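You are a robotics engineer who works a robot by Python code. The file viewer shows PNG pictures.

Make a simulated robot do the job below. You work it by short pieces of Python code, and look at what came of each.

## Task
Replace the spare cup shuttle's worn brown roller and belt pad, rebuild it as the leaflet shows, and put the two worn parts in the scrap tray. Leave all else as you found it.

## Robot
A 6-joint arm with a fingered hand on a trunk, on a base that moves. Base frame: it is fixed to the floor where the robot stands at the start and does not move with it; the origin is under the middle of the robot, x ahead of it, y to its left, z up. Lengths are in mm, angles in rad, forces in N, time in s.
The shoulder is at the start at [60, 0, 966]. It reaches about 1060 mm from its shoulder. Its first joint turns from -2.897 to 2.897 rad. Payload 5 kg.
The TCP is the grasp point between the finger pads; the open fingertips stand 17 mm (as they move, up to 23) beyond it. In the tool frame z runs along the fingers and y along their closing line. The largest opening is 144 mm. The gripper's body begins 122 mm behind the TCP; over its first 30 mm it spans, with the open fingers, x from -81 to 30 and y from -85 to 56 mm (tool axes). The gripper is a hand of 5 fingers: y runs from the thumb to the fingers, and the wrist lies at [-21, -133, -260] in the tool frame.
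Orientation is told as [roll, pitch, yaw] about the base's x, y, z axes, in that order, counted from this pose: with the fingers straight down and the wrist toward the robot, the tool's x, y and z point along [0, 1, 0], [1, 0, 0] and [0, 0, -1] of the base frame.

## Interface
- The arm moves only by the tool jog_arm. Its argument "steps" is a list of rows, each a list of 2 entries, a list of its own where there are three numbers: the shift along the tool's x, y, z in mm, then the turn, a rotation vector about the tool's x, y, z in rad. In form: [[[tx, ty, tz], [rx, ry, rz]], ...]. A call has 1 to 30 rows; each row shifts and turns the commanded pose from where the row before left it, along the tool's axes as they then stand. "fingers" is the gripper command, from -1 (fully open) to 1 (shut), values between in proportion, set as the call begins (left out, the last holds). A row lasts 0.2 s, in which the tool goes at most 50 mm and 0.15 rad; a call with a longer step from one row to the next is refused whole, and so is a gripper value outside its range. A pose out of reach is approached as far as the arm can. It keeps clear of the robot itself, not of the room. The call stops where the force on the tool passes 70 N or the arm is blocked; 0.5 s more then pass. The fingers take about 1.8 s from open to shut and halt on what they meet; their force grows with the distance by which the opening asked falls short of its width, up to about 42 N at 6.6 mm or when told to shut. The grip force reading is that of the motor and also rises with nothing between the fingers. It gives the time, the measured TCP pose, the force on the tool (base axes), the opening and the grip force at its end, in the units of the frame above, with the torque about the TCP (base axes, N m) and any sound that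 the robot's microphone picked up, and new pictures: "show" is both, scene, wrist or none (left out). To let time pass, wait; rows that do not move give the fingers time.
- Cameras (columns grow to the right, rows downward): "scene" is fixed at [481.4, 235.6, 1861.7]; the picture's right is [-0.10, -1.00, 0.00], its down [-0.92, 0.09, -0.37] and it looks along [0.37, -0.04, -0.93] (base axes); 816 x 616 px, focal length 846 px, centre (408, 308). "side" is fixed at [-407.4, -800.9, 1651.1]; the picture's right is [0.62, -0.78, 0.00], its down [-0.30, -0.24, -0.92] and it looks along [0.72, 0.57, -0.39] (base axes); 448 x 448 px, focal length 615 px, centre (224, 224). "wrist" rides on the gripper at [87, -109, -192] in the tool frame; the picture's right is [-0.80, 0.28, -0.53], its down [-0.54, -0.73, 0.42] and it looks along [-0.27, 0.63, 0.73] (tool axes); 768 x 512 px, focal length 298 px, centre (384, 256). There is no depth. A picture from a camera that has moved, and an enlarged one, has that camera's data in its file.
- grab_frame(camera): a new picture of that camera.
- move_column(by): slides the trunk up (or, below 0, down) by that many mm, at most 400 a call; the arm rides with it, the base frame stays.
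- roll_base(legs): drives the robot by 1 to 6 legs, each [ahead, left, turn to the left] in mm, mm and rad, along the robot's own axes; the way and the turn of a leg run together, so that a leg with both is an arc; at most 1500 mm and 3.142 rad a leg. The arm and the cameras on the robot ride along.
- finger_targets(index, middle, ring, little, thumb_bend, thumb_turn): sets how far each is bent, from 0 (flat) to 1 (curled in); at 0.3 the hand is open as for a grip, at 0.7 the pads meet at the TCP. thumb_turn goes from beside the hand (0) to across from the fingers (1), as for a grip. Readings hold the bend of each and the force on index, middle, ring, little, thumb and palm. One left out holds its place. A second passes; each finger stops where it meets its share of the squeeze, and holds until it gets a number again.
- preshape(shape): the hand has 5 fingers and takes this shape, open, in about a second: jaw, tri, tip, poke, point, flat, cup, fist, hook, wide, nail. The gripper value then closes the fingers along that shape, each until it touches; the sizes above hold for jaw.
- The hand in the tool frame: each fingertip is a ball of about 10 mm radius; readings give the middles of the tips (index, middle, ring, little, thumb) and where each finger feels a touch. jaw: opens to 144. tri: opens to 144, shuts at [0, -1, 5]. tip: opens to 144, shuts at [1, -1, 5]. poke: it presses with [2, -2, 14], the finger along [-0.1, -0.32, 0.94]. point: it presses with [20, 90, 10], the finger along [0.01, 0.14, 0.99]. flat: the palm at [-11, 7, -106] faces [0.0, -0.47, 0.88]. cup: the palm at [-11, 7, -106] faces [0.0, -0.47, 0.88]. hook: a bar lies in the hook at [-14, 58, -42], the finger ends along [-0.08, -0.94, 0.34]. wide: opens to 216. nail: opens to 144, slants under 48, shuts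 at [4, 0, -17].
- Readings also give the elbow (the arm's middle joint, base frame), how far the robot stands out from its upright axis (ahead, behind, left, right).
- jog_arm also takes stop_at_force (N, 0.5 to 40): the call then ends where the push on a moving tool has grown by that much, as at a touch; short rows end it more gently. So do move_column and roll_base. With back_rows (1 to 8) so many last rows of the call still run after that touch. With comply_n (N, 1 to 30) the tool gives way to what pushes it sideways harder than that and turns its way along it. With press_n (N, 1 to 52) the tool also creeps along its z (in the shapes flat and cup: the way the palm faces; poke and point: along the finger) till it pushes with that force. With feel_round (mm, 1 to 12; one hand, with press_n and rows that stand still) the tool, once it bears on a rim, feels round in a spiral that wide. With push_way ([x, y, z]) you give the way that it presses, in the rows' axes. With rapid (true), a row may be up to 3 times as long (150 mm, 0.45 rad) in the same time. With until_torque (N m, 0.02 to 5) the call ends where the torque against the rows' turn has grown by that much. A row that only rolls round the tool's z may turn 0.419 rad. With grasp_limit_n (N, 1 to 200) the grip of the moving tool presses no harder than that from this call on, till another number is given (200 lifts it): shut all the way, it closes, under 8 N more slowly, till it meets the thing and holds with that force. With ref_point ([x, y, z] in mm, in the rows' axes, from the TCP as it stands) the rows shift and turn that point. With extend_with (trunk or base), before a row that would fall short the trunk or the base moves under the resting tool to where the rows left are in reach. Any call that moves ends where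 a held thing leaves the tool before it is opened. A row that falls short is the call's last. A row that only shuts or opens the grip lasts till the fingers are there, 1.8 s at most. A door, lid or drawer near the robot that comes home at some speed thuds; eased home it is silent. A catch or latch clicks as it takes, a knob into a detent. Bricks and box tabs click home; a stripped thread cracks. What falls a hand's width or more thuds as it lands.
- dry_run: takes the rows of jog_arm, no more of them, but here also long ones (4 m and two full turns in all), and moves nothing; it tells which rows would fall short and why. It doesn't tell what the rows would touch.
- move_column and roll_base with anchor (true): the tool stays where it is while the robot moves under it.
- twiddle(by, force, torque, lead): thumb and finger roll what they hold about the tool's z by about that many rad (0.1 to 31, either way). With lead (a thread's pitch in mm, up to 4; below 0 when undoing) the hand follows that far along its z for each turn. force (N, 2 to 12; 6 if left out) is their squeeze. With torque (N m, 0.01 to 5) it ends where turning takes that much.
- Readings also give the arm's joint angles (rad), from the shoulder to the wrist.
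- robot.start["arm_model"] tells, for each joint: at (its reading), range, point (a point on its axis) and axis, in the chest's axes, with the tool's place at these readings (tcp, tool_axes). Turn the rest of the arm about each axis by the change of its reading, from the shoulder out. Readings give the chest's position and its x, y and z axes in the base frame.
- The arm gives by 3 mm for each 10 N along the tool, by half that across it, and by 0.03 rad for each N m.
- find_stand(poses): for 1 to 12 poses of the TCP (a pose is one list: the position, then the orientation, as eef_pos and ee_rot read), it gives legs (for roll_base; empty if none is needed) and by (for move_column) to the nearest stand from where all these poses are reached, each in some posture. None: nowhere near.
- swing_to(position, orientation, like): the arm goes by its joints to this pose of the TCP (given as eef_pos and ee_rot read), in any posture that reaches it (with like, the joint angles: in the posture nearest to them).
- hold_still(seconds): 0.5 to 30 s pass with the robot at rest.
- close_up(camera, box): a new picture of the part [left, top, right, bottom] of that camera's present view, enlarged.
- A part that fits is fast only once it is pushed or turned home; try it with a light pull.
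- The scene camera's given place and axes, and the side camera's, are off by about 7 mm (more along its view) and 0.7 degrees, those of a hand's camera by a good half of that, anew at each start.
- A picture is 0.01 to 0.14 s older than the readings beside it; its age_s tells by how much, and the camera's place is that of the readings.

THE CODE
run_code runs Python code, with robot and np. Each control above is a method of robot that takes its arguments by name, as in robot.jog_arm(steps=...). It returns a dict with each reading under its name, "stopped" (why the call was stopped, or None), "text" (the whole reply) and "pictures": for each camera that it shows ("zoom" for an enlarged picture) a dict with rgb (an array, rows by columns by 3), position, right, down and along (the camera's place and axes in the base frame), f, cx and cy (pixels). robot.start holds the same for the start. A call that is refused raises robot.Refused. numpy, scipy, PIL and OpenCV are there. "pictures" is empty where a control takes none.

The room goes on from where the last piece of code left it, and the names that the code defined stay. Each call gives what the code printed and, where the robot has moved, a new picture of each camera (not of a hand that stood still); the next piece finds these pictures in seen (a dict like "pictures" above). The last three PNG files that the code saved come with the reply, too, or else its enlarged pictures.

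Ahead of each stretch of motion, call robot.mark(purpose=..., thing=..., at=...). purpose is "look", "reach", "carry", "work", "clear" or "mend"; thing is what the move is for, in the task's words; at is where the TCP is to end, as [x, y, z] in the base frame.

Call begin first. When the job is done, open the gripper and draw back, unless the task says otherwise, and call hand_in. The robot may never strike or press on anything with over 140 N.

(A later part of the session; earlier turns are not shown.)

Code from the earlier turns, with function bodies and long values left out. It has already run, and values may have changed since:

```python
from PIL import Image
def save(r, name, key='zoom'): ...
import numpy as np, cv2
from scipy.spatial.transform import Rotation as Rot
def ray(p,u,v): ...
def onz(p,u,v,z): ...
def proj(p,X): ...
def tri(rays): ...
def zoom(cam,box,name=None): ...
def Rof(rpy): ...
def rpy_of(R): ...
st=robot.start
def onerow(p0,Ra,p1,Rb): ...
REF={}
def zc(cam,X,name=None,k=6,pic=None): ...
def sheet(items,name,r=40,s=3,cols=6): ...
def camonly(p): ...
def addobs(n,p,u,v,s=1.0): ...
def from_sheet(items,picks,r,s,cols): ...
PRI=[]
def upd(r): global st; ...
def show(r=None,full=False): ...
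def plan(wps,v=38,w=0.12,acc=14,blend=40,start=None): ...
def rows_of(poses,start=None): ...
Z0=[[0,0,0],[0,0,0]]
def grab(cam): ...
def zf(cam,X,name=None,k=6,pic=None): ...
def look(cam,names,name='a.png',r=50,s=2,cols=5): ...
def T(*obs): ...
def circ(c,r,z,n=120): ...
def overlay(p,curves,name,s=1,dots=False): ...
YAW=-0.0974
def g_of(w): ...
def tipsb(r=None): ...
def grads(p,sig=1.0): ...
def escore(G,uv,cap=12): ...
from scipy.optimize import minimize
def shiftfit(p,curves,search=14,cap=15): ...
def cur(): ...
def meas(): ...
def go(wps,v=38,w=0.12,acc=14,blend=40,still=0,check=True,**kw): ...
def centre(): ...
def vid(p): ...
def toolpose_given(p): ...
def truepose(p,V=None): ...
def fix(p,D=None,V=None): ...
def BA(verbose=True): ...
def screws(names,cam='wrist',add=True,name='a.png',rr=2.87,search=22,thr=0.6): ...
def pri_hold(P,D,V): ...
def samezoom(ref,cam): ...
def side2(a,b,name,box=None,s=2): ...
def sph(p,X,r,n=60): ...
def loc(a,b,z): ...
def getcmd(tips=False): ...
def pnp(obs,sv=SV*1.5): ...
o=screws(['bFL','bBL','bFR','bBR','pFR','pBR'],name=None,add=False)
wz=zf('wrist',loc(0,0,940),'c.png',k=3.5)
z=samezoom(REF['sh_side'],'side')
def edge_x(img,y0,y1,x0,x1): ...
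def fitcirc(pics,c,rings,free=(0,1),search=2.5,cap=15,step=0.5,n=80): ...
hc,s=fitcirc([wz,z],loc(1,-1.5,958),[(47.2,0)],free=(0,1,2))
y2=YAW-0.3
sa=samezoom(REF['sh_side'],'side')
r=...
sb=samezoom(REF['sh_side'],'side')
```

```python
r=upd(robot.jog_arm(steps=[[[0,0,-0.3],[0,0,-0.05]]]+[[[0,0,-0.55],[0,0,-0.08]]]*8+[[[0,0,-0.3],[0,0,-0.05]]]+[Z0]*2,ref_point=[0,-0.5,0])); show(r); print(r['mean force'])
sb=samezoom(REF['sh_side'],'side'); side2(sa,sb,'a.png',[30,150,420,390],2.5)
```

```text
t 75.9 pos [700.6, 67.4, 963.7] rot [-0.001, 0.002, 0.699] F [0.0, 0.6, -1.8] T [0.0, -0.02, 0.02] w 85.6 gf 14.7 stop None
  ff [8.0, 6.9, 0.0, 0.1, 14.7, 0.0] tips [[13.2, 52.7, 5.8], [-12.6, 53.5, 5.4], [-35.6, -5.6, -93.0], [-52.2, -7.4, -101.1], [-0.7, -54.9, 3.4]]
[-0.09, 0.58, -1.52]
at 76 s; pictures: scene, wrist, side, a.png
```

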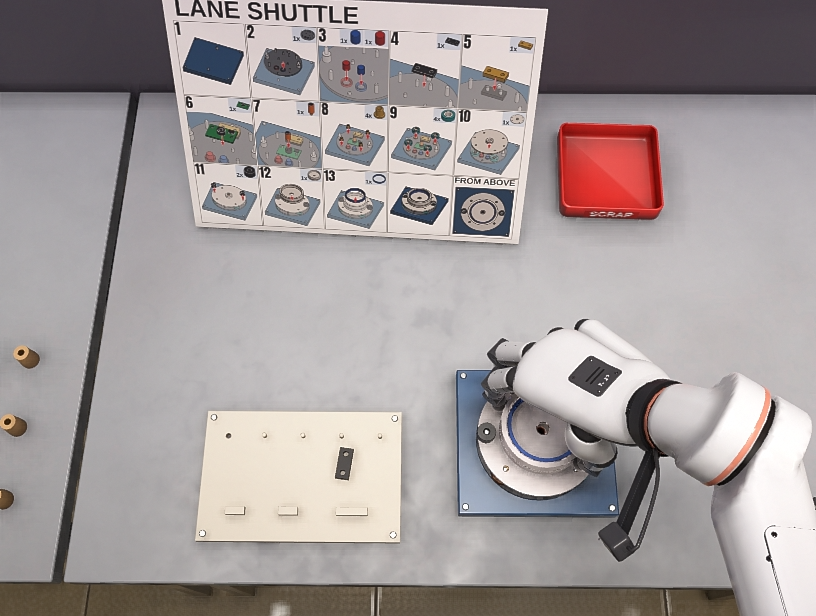

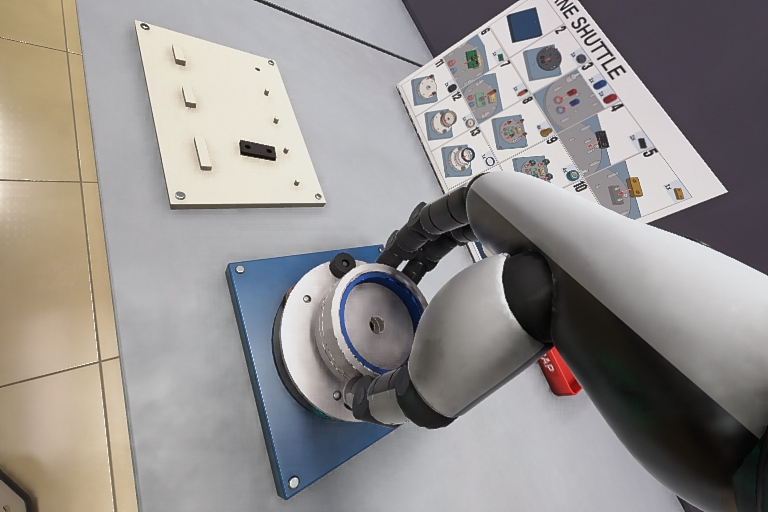

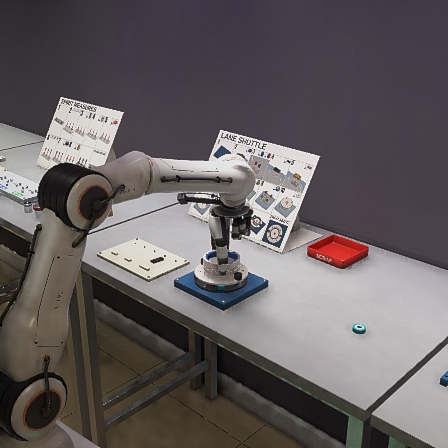

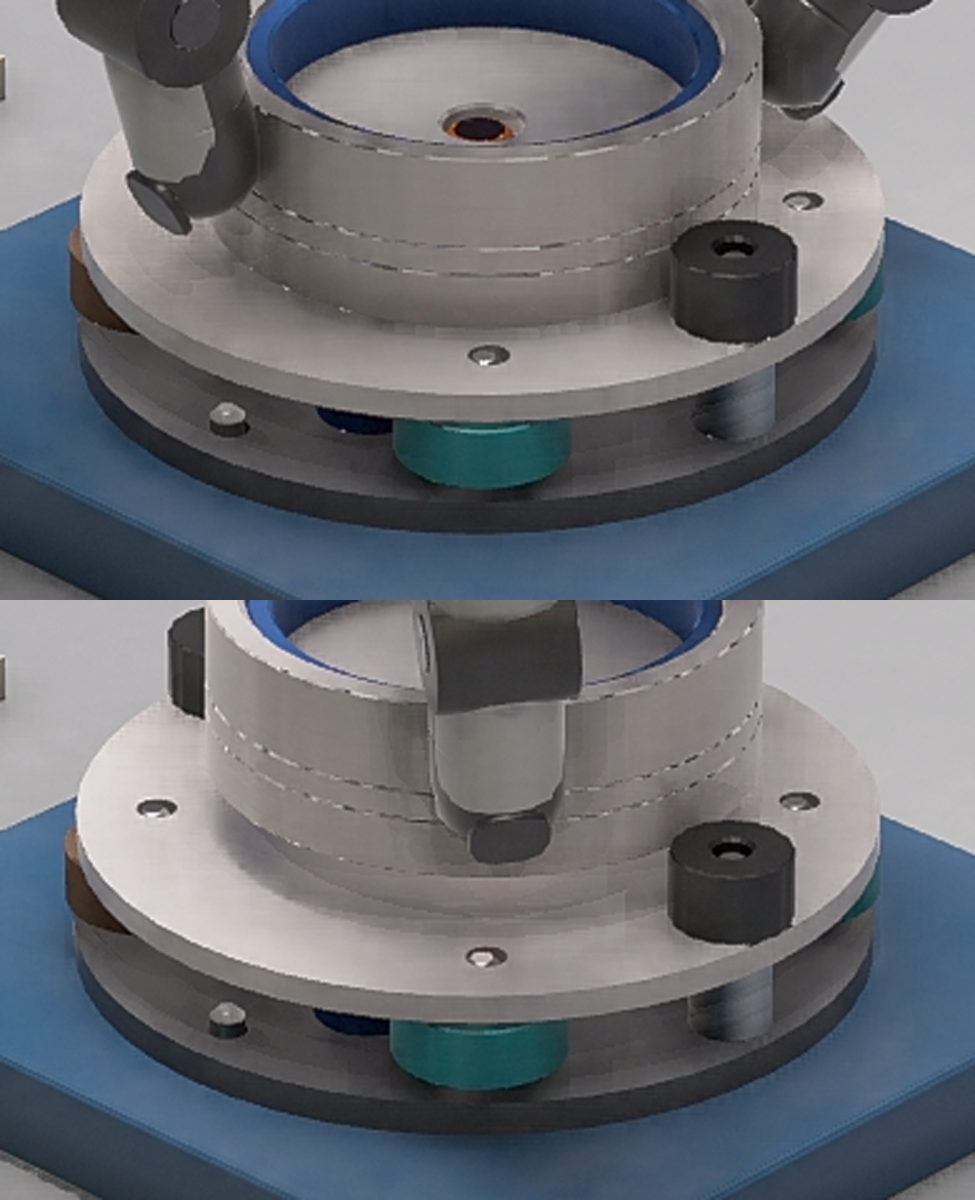

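```python
HP=np.array([700,-130.])
robot.mark(purpose='carry',thing='cup holder',at=[HP[0],HP[1],909.5])
r=go([([700.8,67.6,995],[0,0,0.66]),([HP[0],HP[1],985],[0,0,YAW]),([HP[0],HP[1],917],[0,0,YAW])],v=35,acc=9,blend=30)
r=upd(robot.jog_arm(steps=[[[0,0,3],[0,0,0]]]+[[[0,0,2],[0,0,0]]]*5,stop_at_force=3)); show(r); print(r.get('touch'))
HOLD_DOWN=dict(cmd=getcmd(),st=st)
```

```text
t 78.9 pos [699.8, -129.0, 916.7] rot [0.003, 0.0, -0.097] F [-0.1, -0.2, -1.7] T [-0.02, 0.03, 0.03] w 85.1 gf 14.9 stop None
  ff [8.8, 7.8, 0.0, 0.0, 14.8, 0.0] tips [[12.8, 51.0, 6.6], [-13.4, 53.2, 4.7], [-35.6, -5.6, -93.0], [-52.2, -7.4, -101.1], [0.0, -55.6, 3.9]]
t 80.1 pos [701.2, -130.0, 914.3] rot [0.003, -0.002, -0.097] F [0.5, 0.5, -0.2] T [0.03, -0.1, -0.02] w 85.2 gf 15.0 stop stopped in row 3: the force on the tool changed by as much as was asked; the commanded pose now lies on the row's line, as far along as the tool got
  ff [8.8, 7.9, 0.0, 0.1, 15.1, 0.0] tips [[13.1, 51.7, 5.5], [-13.4, 53.2, 4.7], [-35.6, -5.6, -93.0], [-52.2, -7.4, -101.1], [0.0, -55.6, 3.9]]
[[10.7, 45.3, 4.8], [-10.2, 45.6, 5.0], None, None, [-0.4, -48.4, 3.3]]
at 80 s; pictures: scene, wrist, side
```

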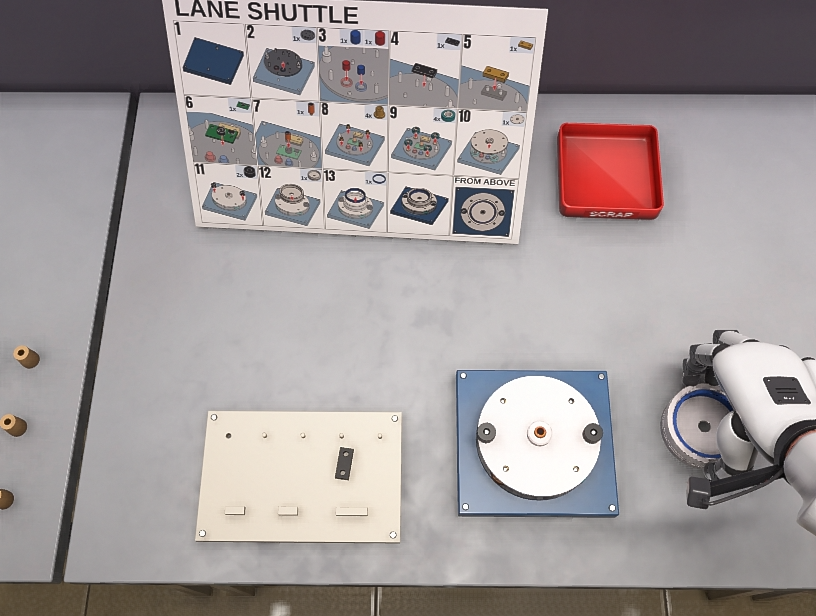

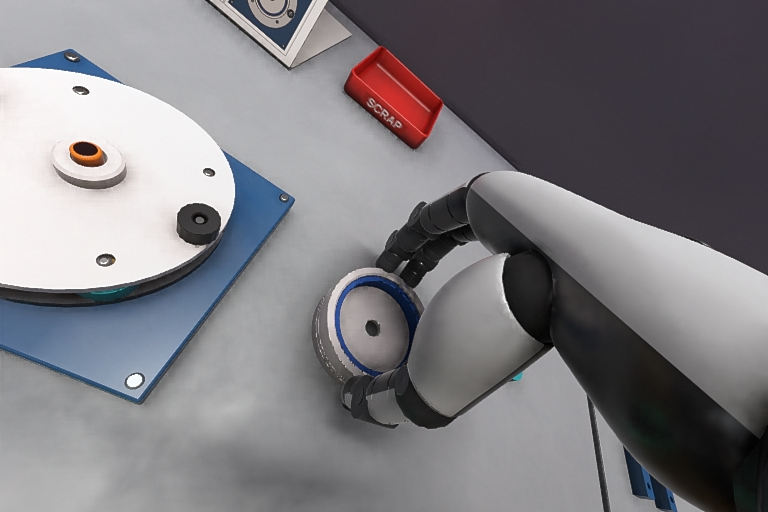

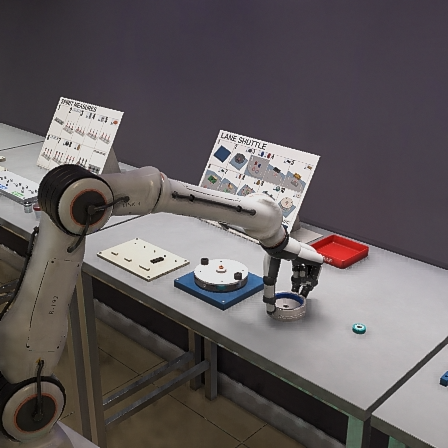

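```python
o=screws(['bFR','bBR'],name=None,add=False); t,R=pnp(o)
hs=zf('side',[700,-130,905],k=6); hw=zf('wrist',[700,-130,905],k=3.5); hsc=zf('scene',[700,-130,905],k=6)
def circ3(c,r,rv,n=80,dz=0):
    t=np.linspace(0,2*np.pi,n); L=np.stack([r*np.cos(t),r*np.sin(t),np.full(n,dz)],1); return c+L@Rot.from_rotvec([rv[0],rv[1],0]).as_matrix().T
cv=[circ([701,-130],47.2,914),circ([701,-130],47.2,882.5)]
overlay(hs,cv,'a.png',s=2,dots=True); overlay(hw,cv,'b.png',s=1.3,dots=True)
CS=zf('scene',loc(0,0,930),'c.png',k=5); CSd=zf('side',loc(0,0,925),k=6)
```

```text
bFR [ 9.12 -9.23] 0.79
  bBR [0.95 3.18] 0.58
true [ 701.12 -129.13  914.11] [-0.0011, -0.001, -0.0987] corr [-0.72  0.23 -0.03] rms 0.01
at 80 s; pictures: a.png, b.png, c.png
```

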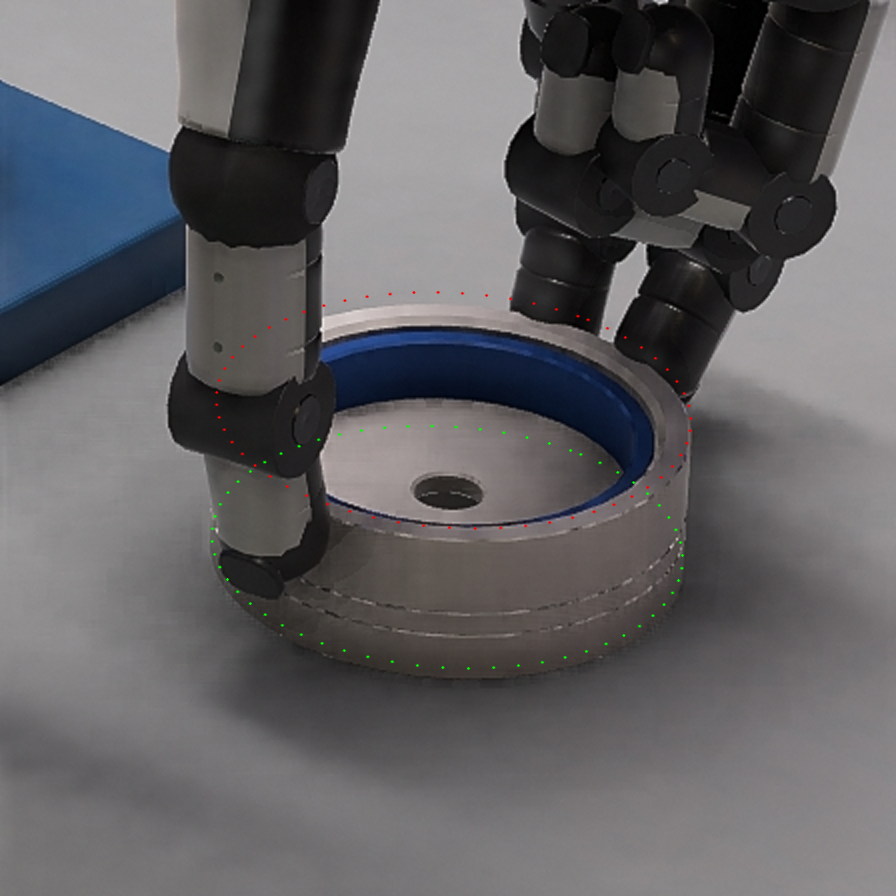

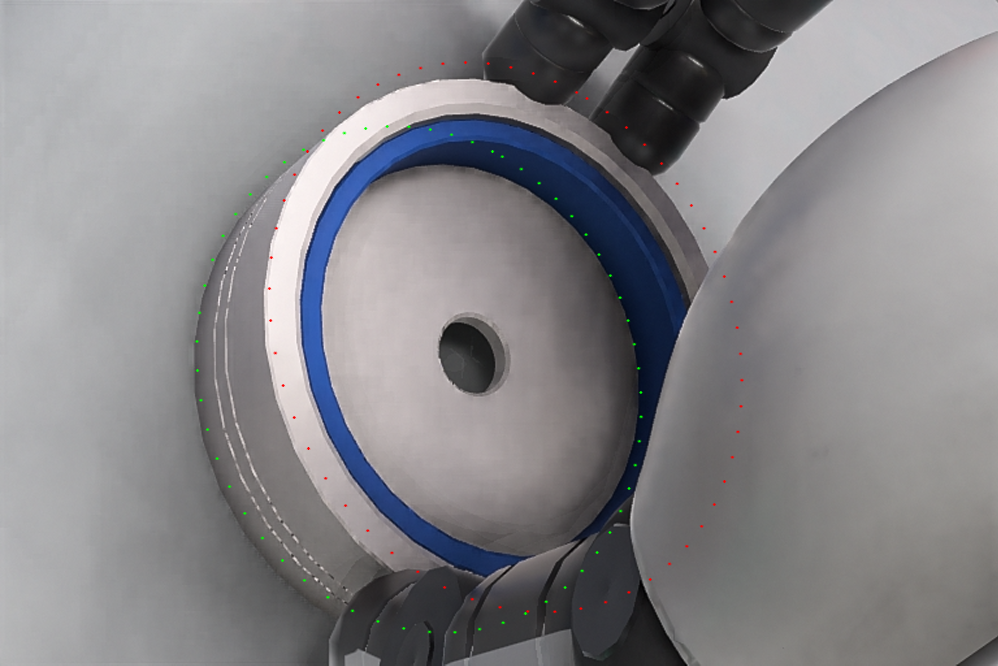

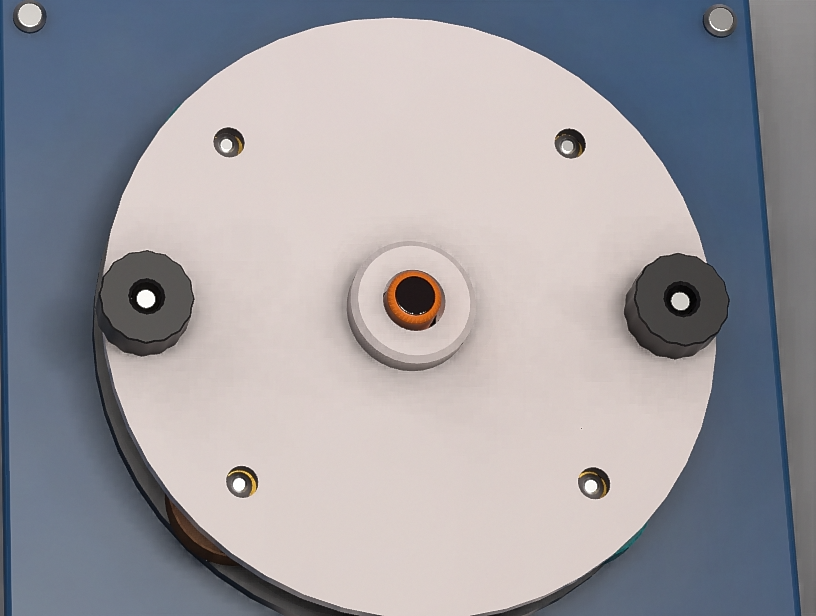

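```python
def fitknob(pics,c,search=2): return fitcirc(pics,c,[(10.15,0)],search=search,n=50)
for nm,c in (('KR',loc(0,-59,938.9)),('KL',loc(0,59,938.9))):
    print(nm,fitcirc([CS,CSd],c,[(10.1,0)],free=(0,1,2),search=1.5,n=50), fitcirc([CS],c-[0,0,1.6],[(2.0,0)],search=1.5,n=30,step=0.25))
KR=fitknob([CS,CSd],loc(0,-59,938.9))[0]; KL=fitknob([CS,CSd],loc(0,59,938.9))[0]; print(KR,KL)
r=upd(robot.jog_arm(steps=[[[0,0,1.5],[0,0,0]]])); show(r)
robot.mark(purpose='clear',thing='cup holder',at=[700,-130,970])
r=upd(robot.jog_arm(steps=[Z0]*4,fingers=g_of(112))); show(r)
def tcp_for(X,yaw,off):
    """TCP place that puts world point X at tool (off[0],off[1])"""
    R=Rof([0,0,yaw]); q=np.array(X,float)-R@np.array([off[0],off[1],0.]); return q
NOFF=(3.2,-1.2)
tg=tcp_for(KR,YAW,NOFF)
robot.mark(purpose='reach',thing='right knob',at=[tg[0],tg[1],921])
r=go([([701,-130,975],[0,0,YAW]),([tg[0],tg[1],975],[0,0,YAW])],v=35,acc=10,blend=30)
r=upd(robot.preshape(shape='nail'))
r=go([([tg[0],tg[1],945],[0,0,YAW])],v=5,acc=4,fingers=g_of(32),still=2)
o=screws(['bFL','bBL','bFR','bBR'],name='b.png',add=False); t,R=pnp(o); print('knob in tool',R.T@(KR-t))
wk=zf('wrist',KR,k=5); overlay(wk,[circ(KR,10.15,KR[2])],'a.png',dots=True)
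```

```text
KR (array([694.6 ,   9.01, 939.37]), np.float64(0.6687674380795332)) (array([694.45,   8.92, 937.3 ]), np.float64(0.9993488940542795))
KL (array([705.74, 127.5 , 940.43]), np.float64(0.7215434484874076)) (array([705.74, 127.46, 937.3 ]), np.float64(0.9994434711686123))
[694.74   9.25 938.9 ] [706.16 127.3  938.9 ]
t 80.5 pos [701.3, -130.5, 914.2] rot [0.001, -0.004, -0.099] F [0.2, 0.3, 1.6] T [-0.01, -0.11, -0.01] w 85.2 gf 15.2 stop None
  ff [8.8, 7.7, 0.0, 0.0, 15.2, 0.1] tips [[13.1, 51.7, 5.5], [-13.4, 53.2, 4.7], [-35.6, -5.6, -93.0], [-52.2, -7.4, -101.1], [0.0, -55.6, 3.9]]
t 82.5 pos [701.0, -129.6, 911.5] rot [0.002, 0.0, -0.097] F [-0.4, 1.1, 0.0] T [-0.01, 0.0, 0.01] w 112.2 gf 0.0 stop None
  ff [0.0, 0.1, 0.1, 0.0, 0.0, 0.1] tips [[12.3, 66.1, 6.5], [-12.9, 65.5, 6.1], [-34.9, -10.4, -77.2], [-51.8, -10.8, -87.9], [0.1, -68.4, 4.0]]
t 84.8 pos [696.1, 5.6, 973.3] rot [-0.001, 0.0, -0.099] F [0.3, 0.1, 0.2] T [0.03, 0.02, 0.01] w 112.2 gf 0.0 stop None
  ff [0.0, 0.0, 0.0, 0.0, 0.1, 0.1] tips [[12.3, 66.1, 6.5], [-12.9, 65.5, 6.1], [-34.9, -10.4, -77.2], [-51.5, -11.8, -88.2], [0.1, -68.4, 4.0]]
t 88.2 pos [694.9, 6.8, 946.2] rot [-0.003, -0.001, -0.098] F [0.6, 0.1, -1.1] T [0.0, -0.03, 0.01] w 35.3 gf 3.9 stop None
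  ff [0.0, 0.0, 0.1, 0.1, 0.0, 0.0] tips [[3.0, 25.6, -16.3], [-11.7, -5.8, -67.3], [-34.9, -9.9, -78.9], [-50.7, -12.1, -88.2], [2.7, -32.1, -18.2]]
  bFL [-4.34  5.23] 0.85
  bBL [-1.59  3.86] 0.56
  bFR [-8.35  5.08] 0.73
  bBR [-22.14  -0.71] 0.18
true [695.45   6.92 946.51] [-0.0022, 0.0, -0.0977] corr [ 0.65 -0.19  1.23] rms 0.05
knob in tool [ 2.27 -0.93  7.6 ]
at 88 s; pictures: scene, wrist, side, b.png, a.png
```

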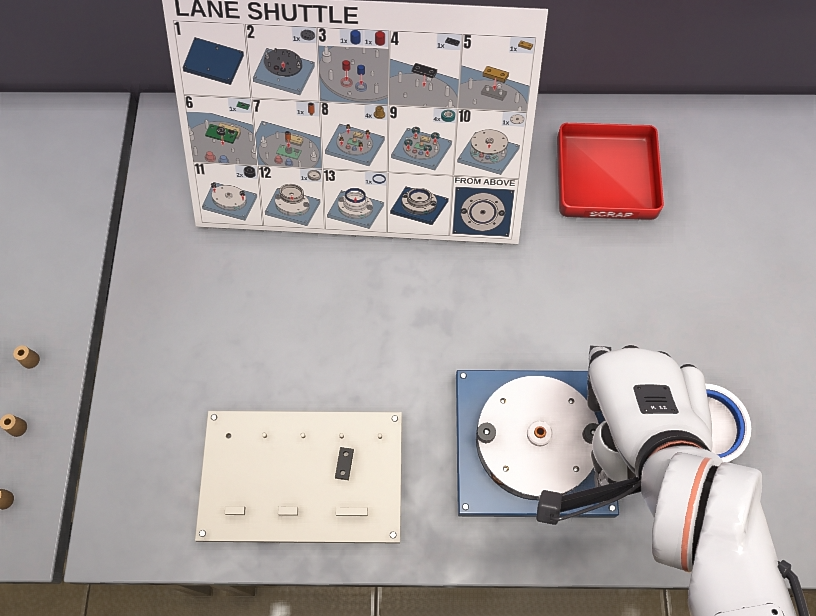

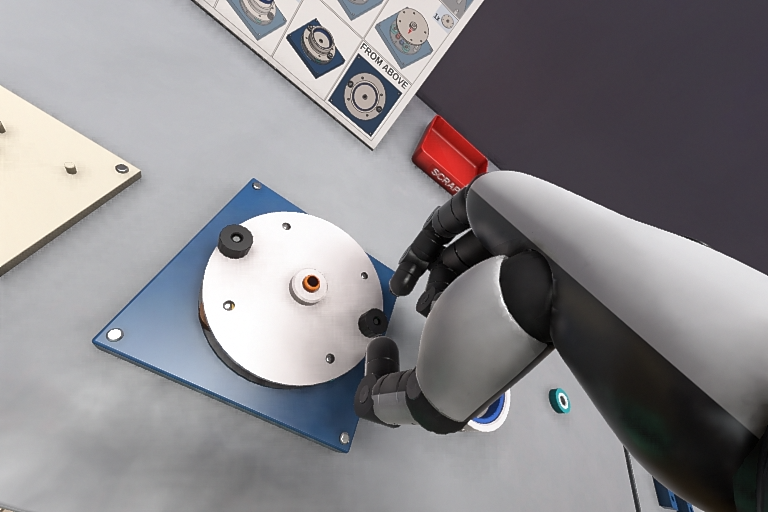

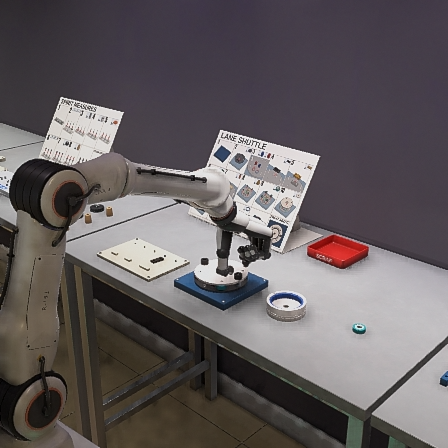

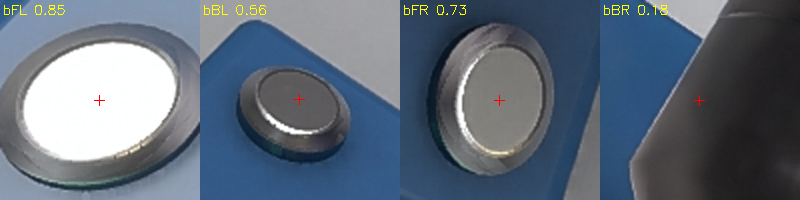

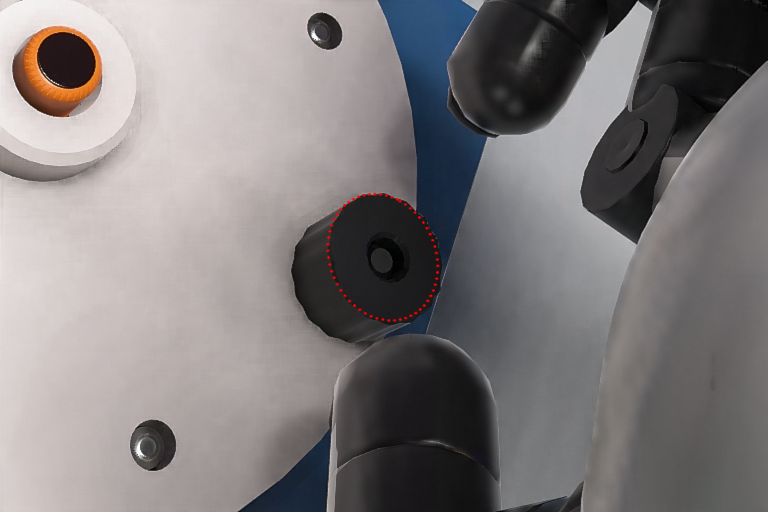

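```python
r=upd(robot.jog_arm(steps=[[[-0.5,0,4],[0,0,0]],[[-0.3,0,5],[0,0,0]]]+[[[0,0,5],[0,0,0]]]*2+[[[0,0,2],[0,0,0]]]*6,stop_at_force=2.5)); show(r); print(r.get('touch'))
r=upd(robot.jog_arm(steps=[Z0]*8,fingers=1,grasp_limit_n=14,press_n=3)); show(r); print(r.get('touch'),r.get('mean force'))
wk=zf('wrist',KR,'a.png',k=6); sa=zf('side',KR+[0,0,-5],k=6); overlay(sa,[],'c.png',s=2)
```

```text
t 90.5 pos [696.8, 5.0, 921.6] rot [-0.001, -0.003, -0.098] F [-0.5, -1.5, 0.4] T [0.0, -0.05, -0.05] w 31.4 gf 0.0 stop stopped in row 9: the force on the tool changed by as much as was asked; the commanded pose now lies on the row's line, as far along as the tool got
  ff [1.1, 0.0, 0.0, 0.0, 0.1, 0.0] tips [[3.0, 25.6, -16.3], [-11.7, -5.8, -67.3], [-34.9, -9.9, -78.9], [-51.6, -11.5, -88.3], [3.5, -26.4, -17.5]]
[[7.7, 21.2, -5.6], None, None, None, None]
t 93.9 pos [695.3, 5.2, 919.7] rot [-0.001, -0.003, -0.098] F [-0.1, -1.3, 1.8] T [0.0, -0.02, -0.03] w 14.8 gf 13.4 stop None
  ff [13.9, 0.0, 0.0, 0.0, 12.6, 0.1] tips [[3.8, 15.7, -15.8], [-12.6, -3.3, -82.0], [-35.5, -5.7, -92.8], [-51.8, -7.7, -99.7], [2.7, -21.4, -18.8]]
[[5.3, 8.5, -16.2], None, None, None, [4.6, -12.1, -17.8]] [-0.14, -0.46, 3.17]
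at 94 s; pictures: scene, wrist, side, a.png, c.png
```

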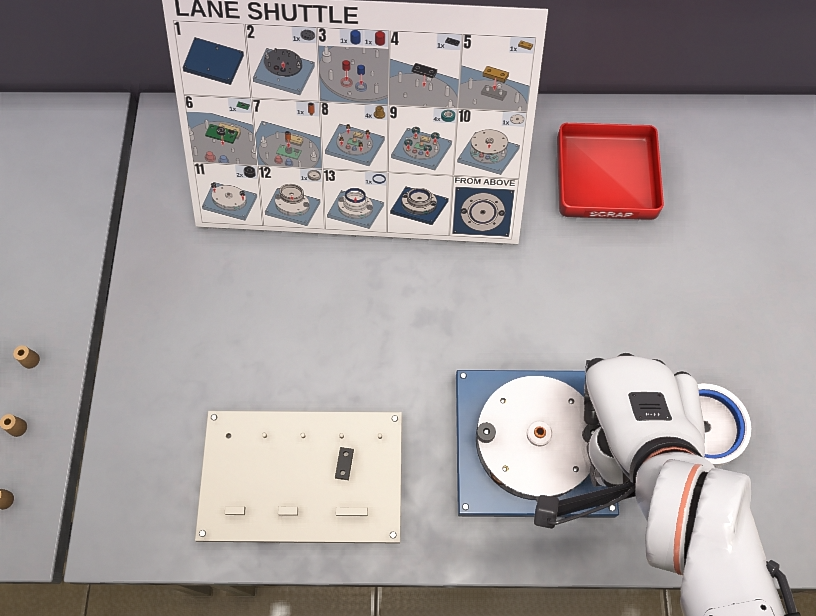

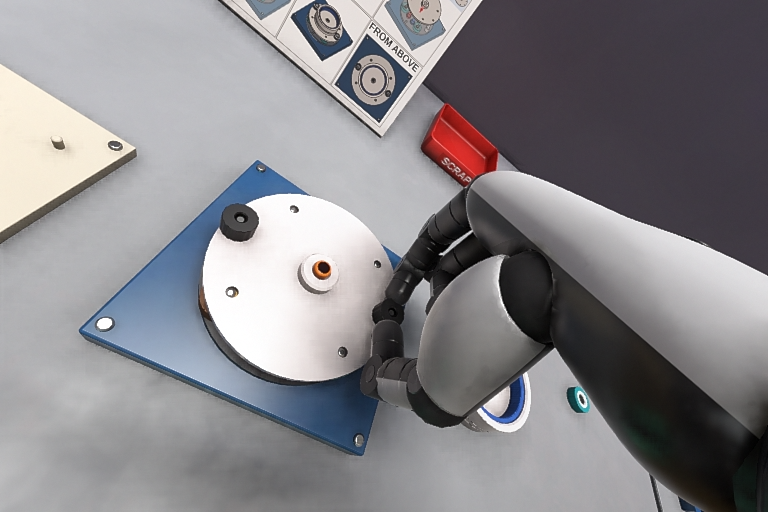

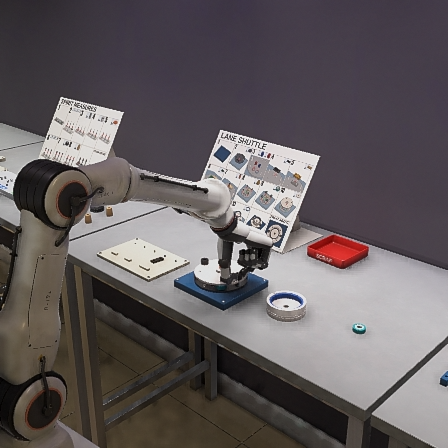

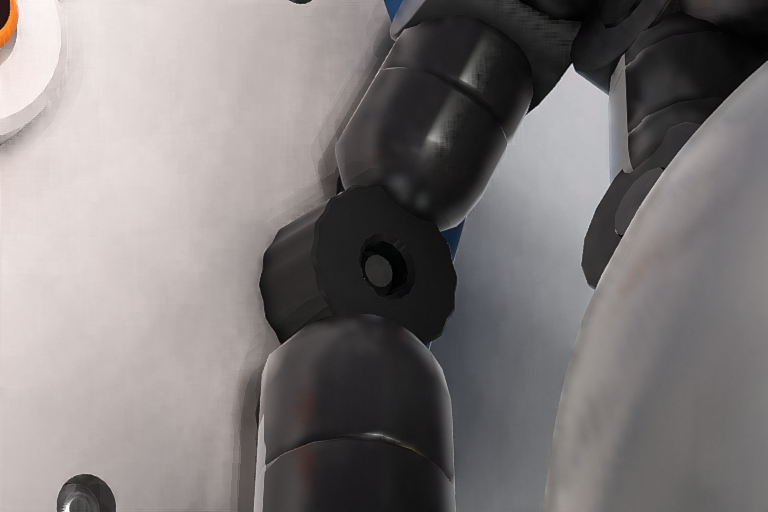

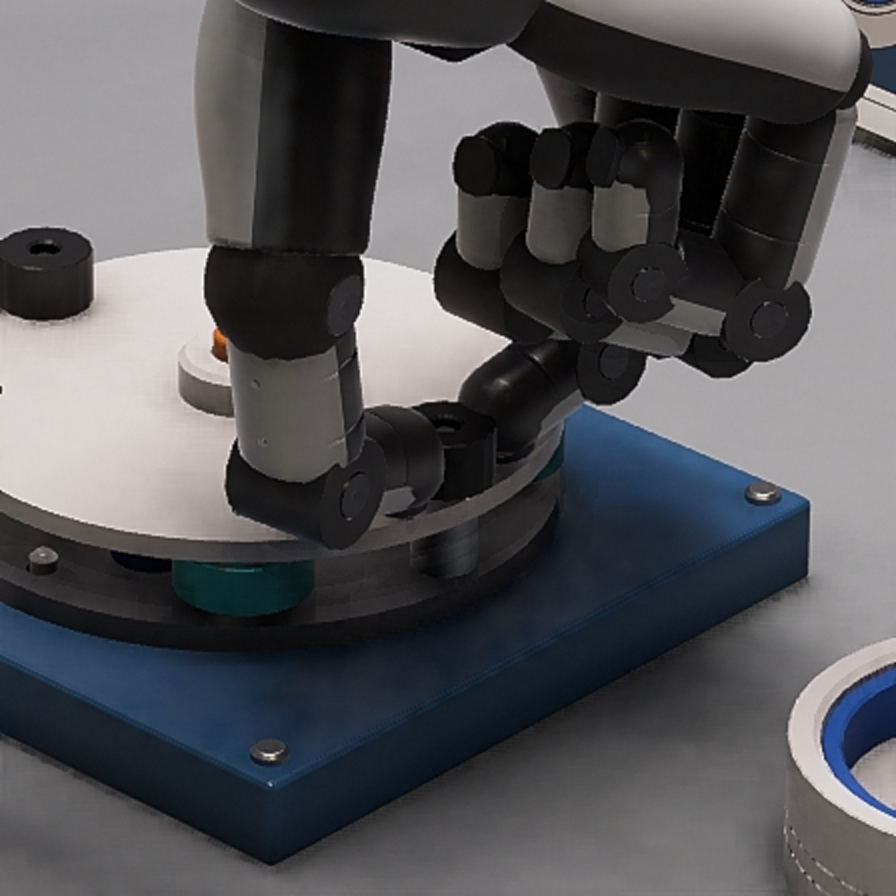

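```python
def pose_now(names=('bFL','bBL','bFR','bBR','pFR','pBR'),thr=0.5):
    import io,contextlib
    with contextlib.redirect_stdout(io.StringIO()): o=screws(list(names),name=None,add=False,thr=thr)
    print([x[0] for x in o],end=' '); return pnp(o)
t,R=pose_now(); kt=R.T@(KR-t); print('knob in tool',kt); KR_GRIP=dict(cmd=getcmd(),true=(t,R),kt=kt)
ref=[float(kt[0])+0.5,float(kt[1]),0]
robot.mark(purpose='work',thing='right knob',at=[695.3,5.2,935])
r=upd(robot.jog_arm(steps=[[[0,0,-1.0],[0,0,-0.05]],[[0,0,-0.6],[0,0,-0.1]]]+[[[0,0,-0.25],[0,0,-0.12]]]*5+[[[0,0,-0.15],[0,0,-0.05]]]+[Z0]*3,ref_point=ref)); show(r); print(r.get('touch'),r.get('mean force'))
wk=zf('wrist',KR,'a.png',k=6); sb=samezoom(sa,'side'); side2(sa,sb,'c.png',[0,100,448,350],2.2)
```

```text
['bFL', 'bBL', 'bFR', 'pBR'] true [696.13   5.6  920.99] [-0.0017, 0.0018, -0.098] corr [0.47 0.74 0.71] rms 0.42
knob in tool [  3.46  -1.77 -17.91]
t 96.2 pos [698.9, 6.8, 921.2] rot [0.0, -0.002, 0.704] F [1.7, 2.3, 0.0] T [-0.01, 0.04, -0.01] w 13.9 gf 13.7 stop None
  ff [12.1, 0.0, 0.0, 0.1, 9.9, 0.1] tips [[5.1, 16.3, -16.1], [-12.6, -3.3, -82.0], [-35.5, -5.7, -92.8], [-51.8, -7.7, -99.7], [4.0, -19.5, -18.0]]
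[[4.5, 9.8, -15.4], None, None, None, [4.4, -12.0, -17.8]] [1.63, 1.6, 0.01]
at 96 s; pictures: scene, wrist, side, a.png, c.png
```

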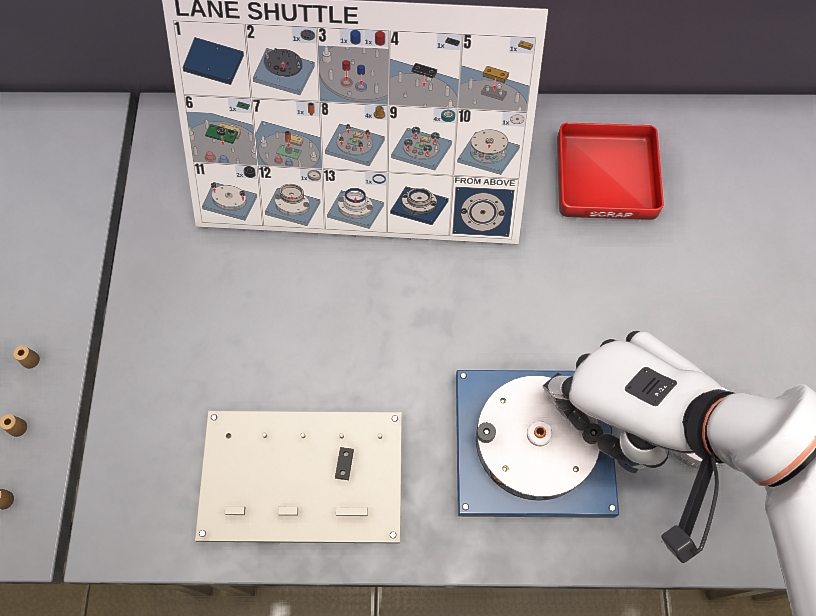

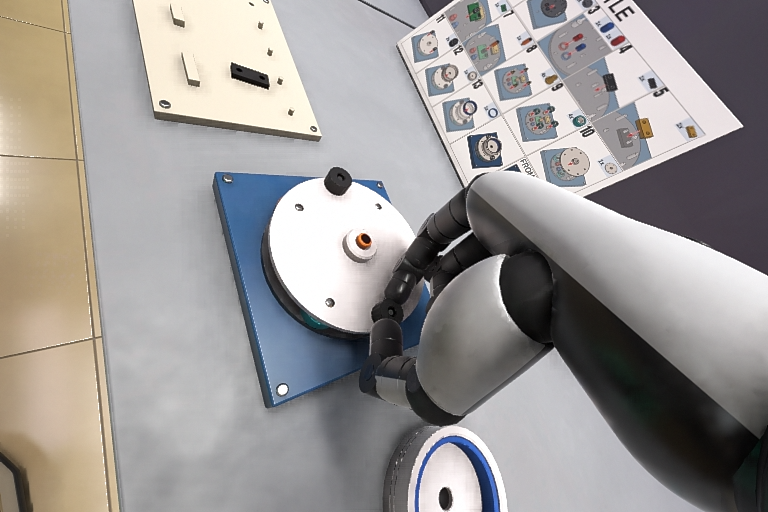

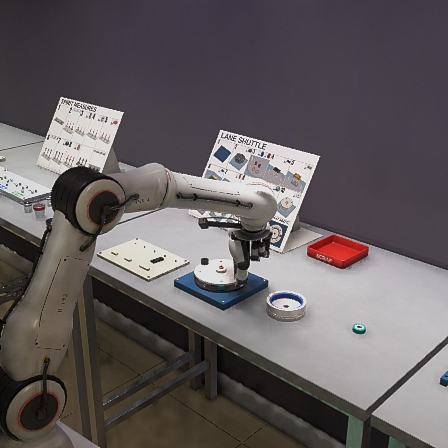

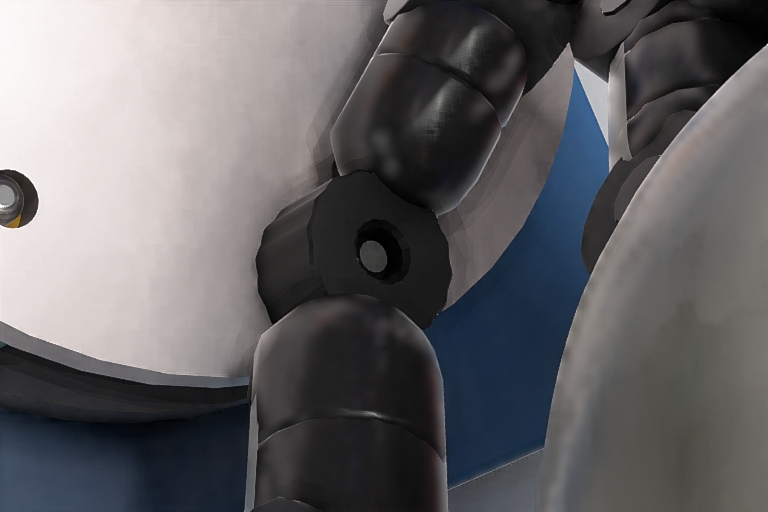

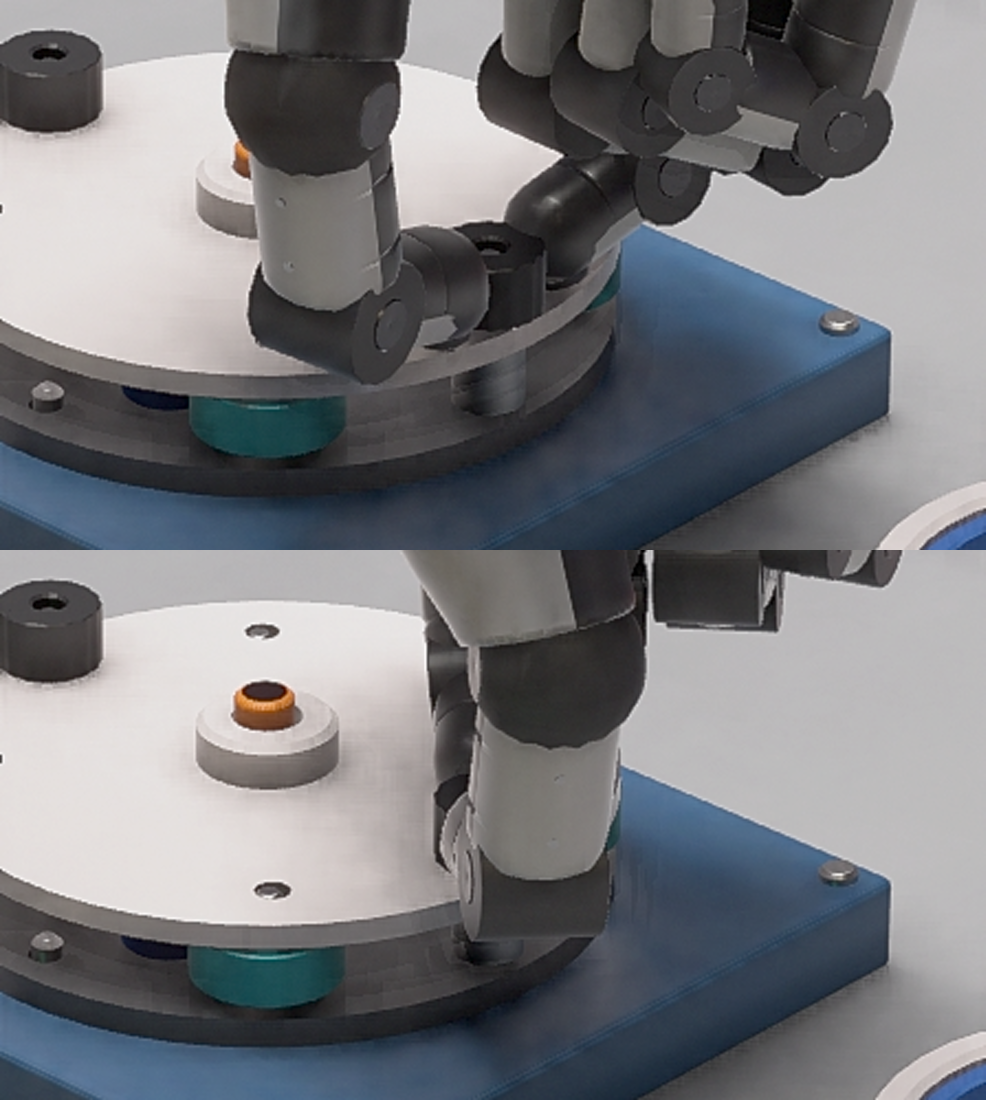

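```python
ref=[4.2,-1.0,0]
r=upd(robot.jog_arm(steps=[[[0,0.3,-0.5],[0,0,0.06]],[[0,0,-0.4],[0,0,0.12]]]+[[[0,0,-0.25],[0,0,0.14]]]*8+[[[0,0,-0.1],[0,0,0.08]]]+[Z0]*3,ref_point=ref)); show(r); print(r.get('touch'),r.get('mean force'))
wk=zf('wrist',KR,'a.png',k=6); sb=samezoom(sa,'side'); side2(sa,sb,'c.png',[0,100,448,350],2.2)
```

```text
t 99.3 pos [692.2, 5.0, 922.9] rot [-0.001, 0.0, -0.673] F [-0.3, -0.5, -3.4] T [0.03, -0.03, 0.04] w 13.5 gf 14.0 stop None
  ff [10.6, 0.1, 0.0, 0.1, 10.3, 0.0] tips [[5.1, 16.3, -16.1], [-12.6, -3.3, -82.0], [-35.5, -5.7, -92.8], [-51.8, -7.7, -99.7], [1.0, -20.0, -17.7]]
[[5.6, 9.0, -15.5], None, None, None, [1.4, -11.9, -15.9]] [-0.55, -1.76, -2.16]
at 99 s; pictures: scene, wrist, side, a.png, c.png
```

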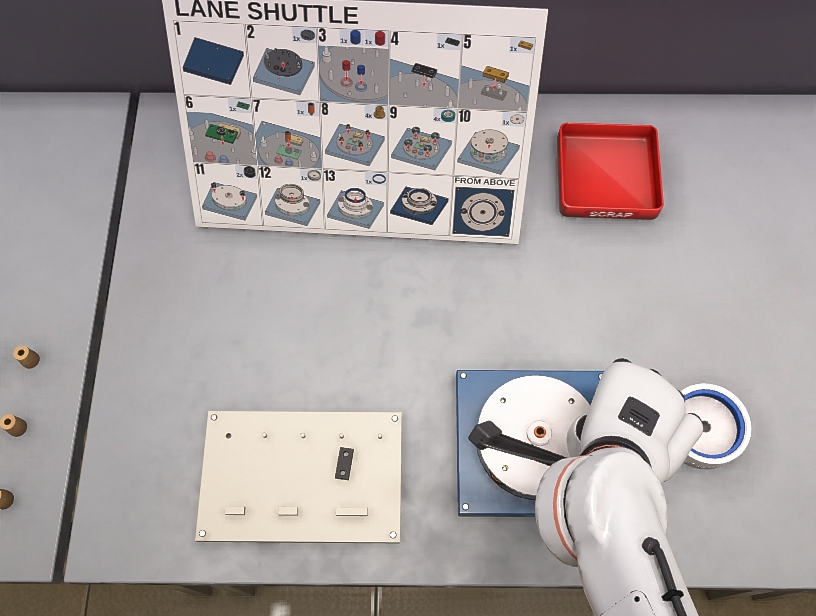

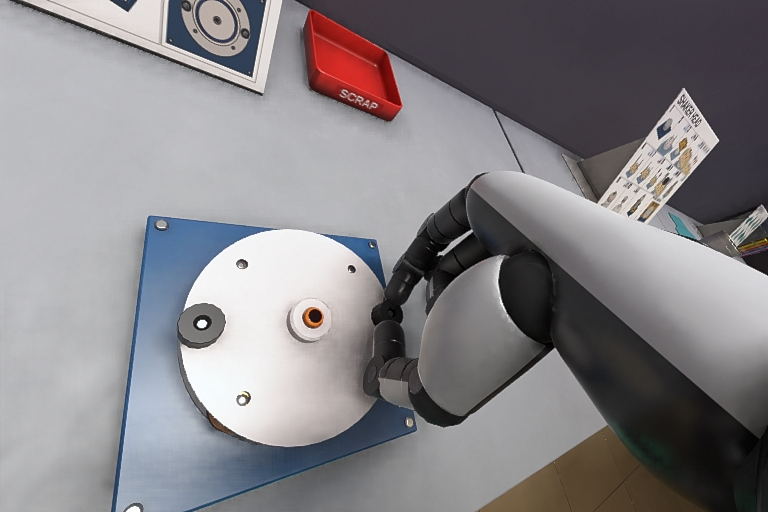

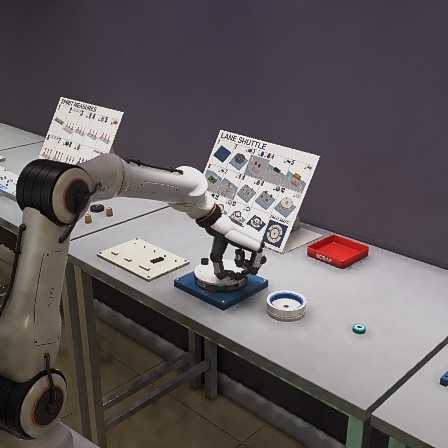

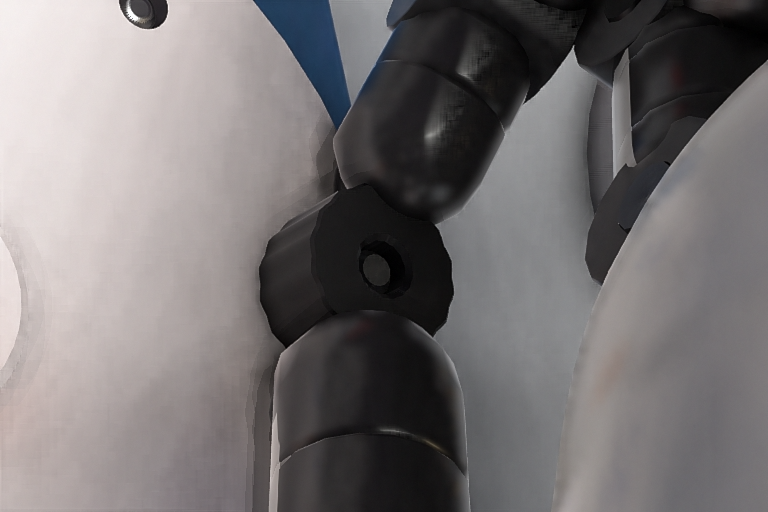

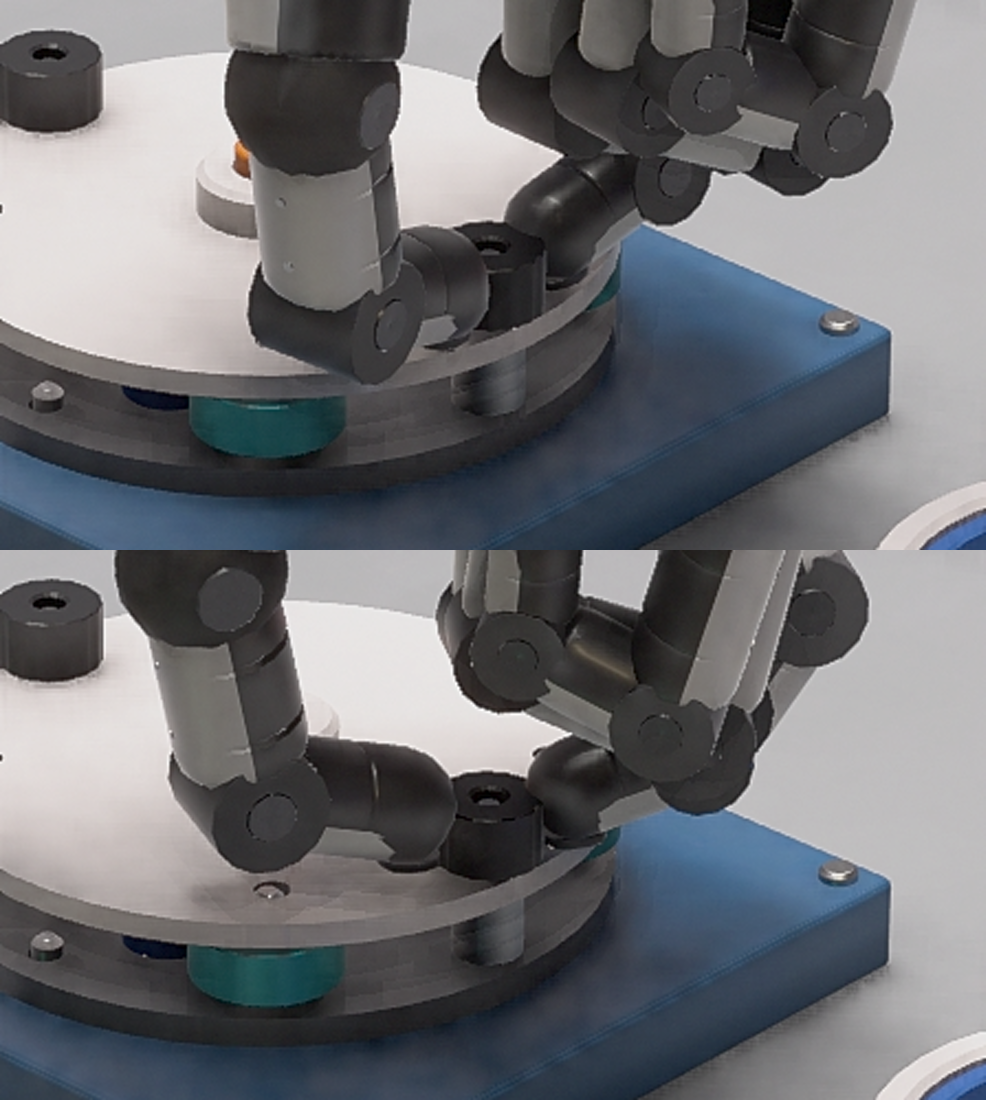

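```python
kl_s=zf('side',KL,k=6); kl_c=zf('scene',KL,k=6); t,R=pose_now(); kl_w=zf('wrist',KL,k=6)
def crop(p,X,r,s,curves=(),gam=0.6):
    uv=proj(fix(p),X); u,v=int(round(uv[0])),int(round(uv[1]))
    img=cv2.copyMakeBorder(np.asarray(p['rgb']).astype(np.uint8),300,300,300,300,cv2.BORDER_CONSTANT)[v+300-r:v+300+r,u+300-r:u+300+r]
    img=cv2.resize(((img/255.)**gam*255).astype(np.uint8),None,fx=s,fy=s,interpolation=cv2.INTER_CUBIC)
    cols=[(255,0,0),(0,255,0),(255,255,0),(0,255,255),(255,0,255)]
    for i,c in enumerate(curves):
        for q in (proj(fix(p),np.atleast_2d(c))-[u-r,v-r])*s-0.5: cv2.circle(img,tuple(np.round(q*16).astype(int).tolist()),14,cols[i%5],-1,cv2.LINE_AA,4)
    return img
kl=np.array([705.74,127.46,939.3]); kr=np.array([694.45,8.92,939.3])
cl=[circ(kl,10.2,939.3,30),circ(kl,10.2,926.5,30)]; cr=[circ(kr,10.2,939.3,30),circ(kr,10.2,926.5,30)]
Image.fromarray(np.vstack([np.hstack([crop(REF['sh_side'],kl-[0,0,6],40,5,cl),crop(kl_s,kl-[0,0,6],40,5,cl),crop(CSd,kl-[0,0,6],40,5,cl)]),np.hstack([crop(REF['sh_side'],kr-[0,0,6],40,5,cr),crop(kl_s,kr-[0,0,6],40,5,cr),crop(CSd,kr-[0,0,6],40,5,cr)])])).save('a.png')
Image.fromarray(np.hstack([crop(REF['sh_scene'],kl,75,3),crop(kl_c,kl,75,3),crop(kl_w,kl,150,1.5)])).save('b.png')
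```

```text
['bBL', 'bFR', 'bBR'] true [693.66   5.58 923.27] [-0.0037, -0.0005, -0.6717] corr [ 0.42 -0.65  0.35] rms 0.22
at 99 s; pictures: a.png, b.png
```

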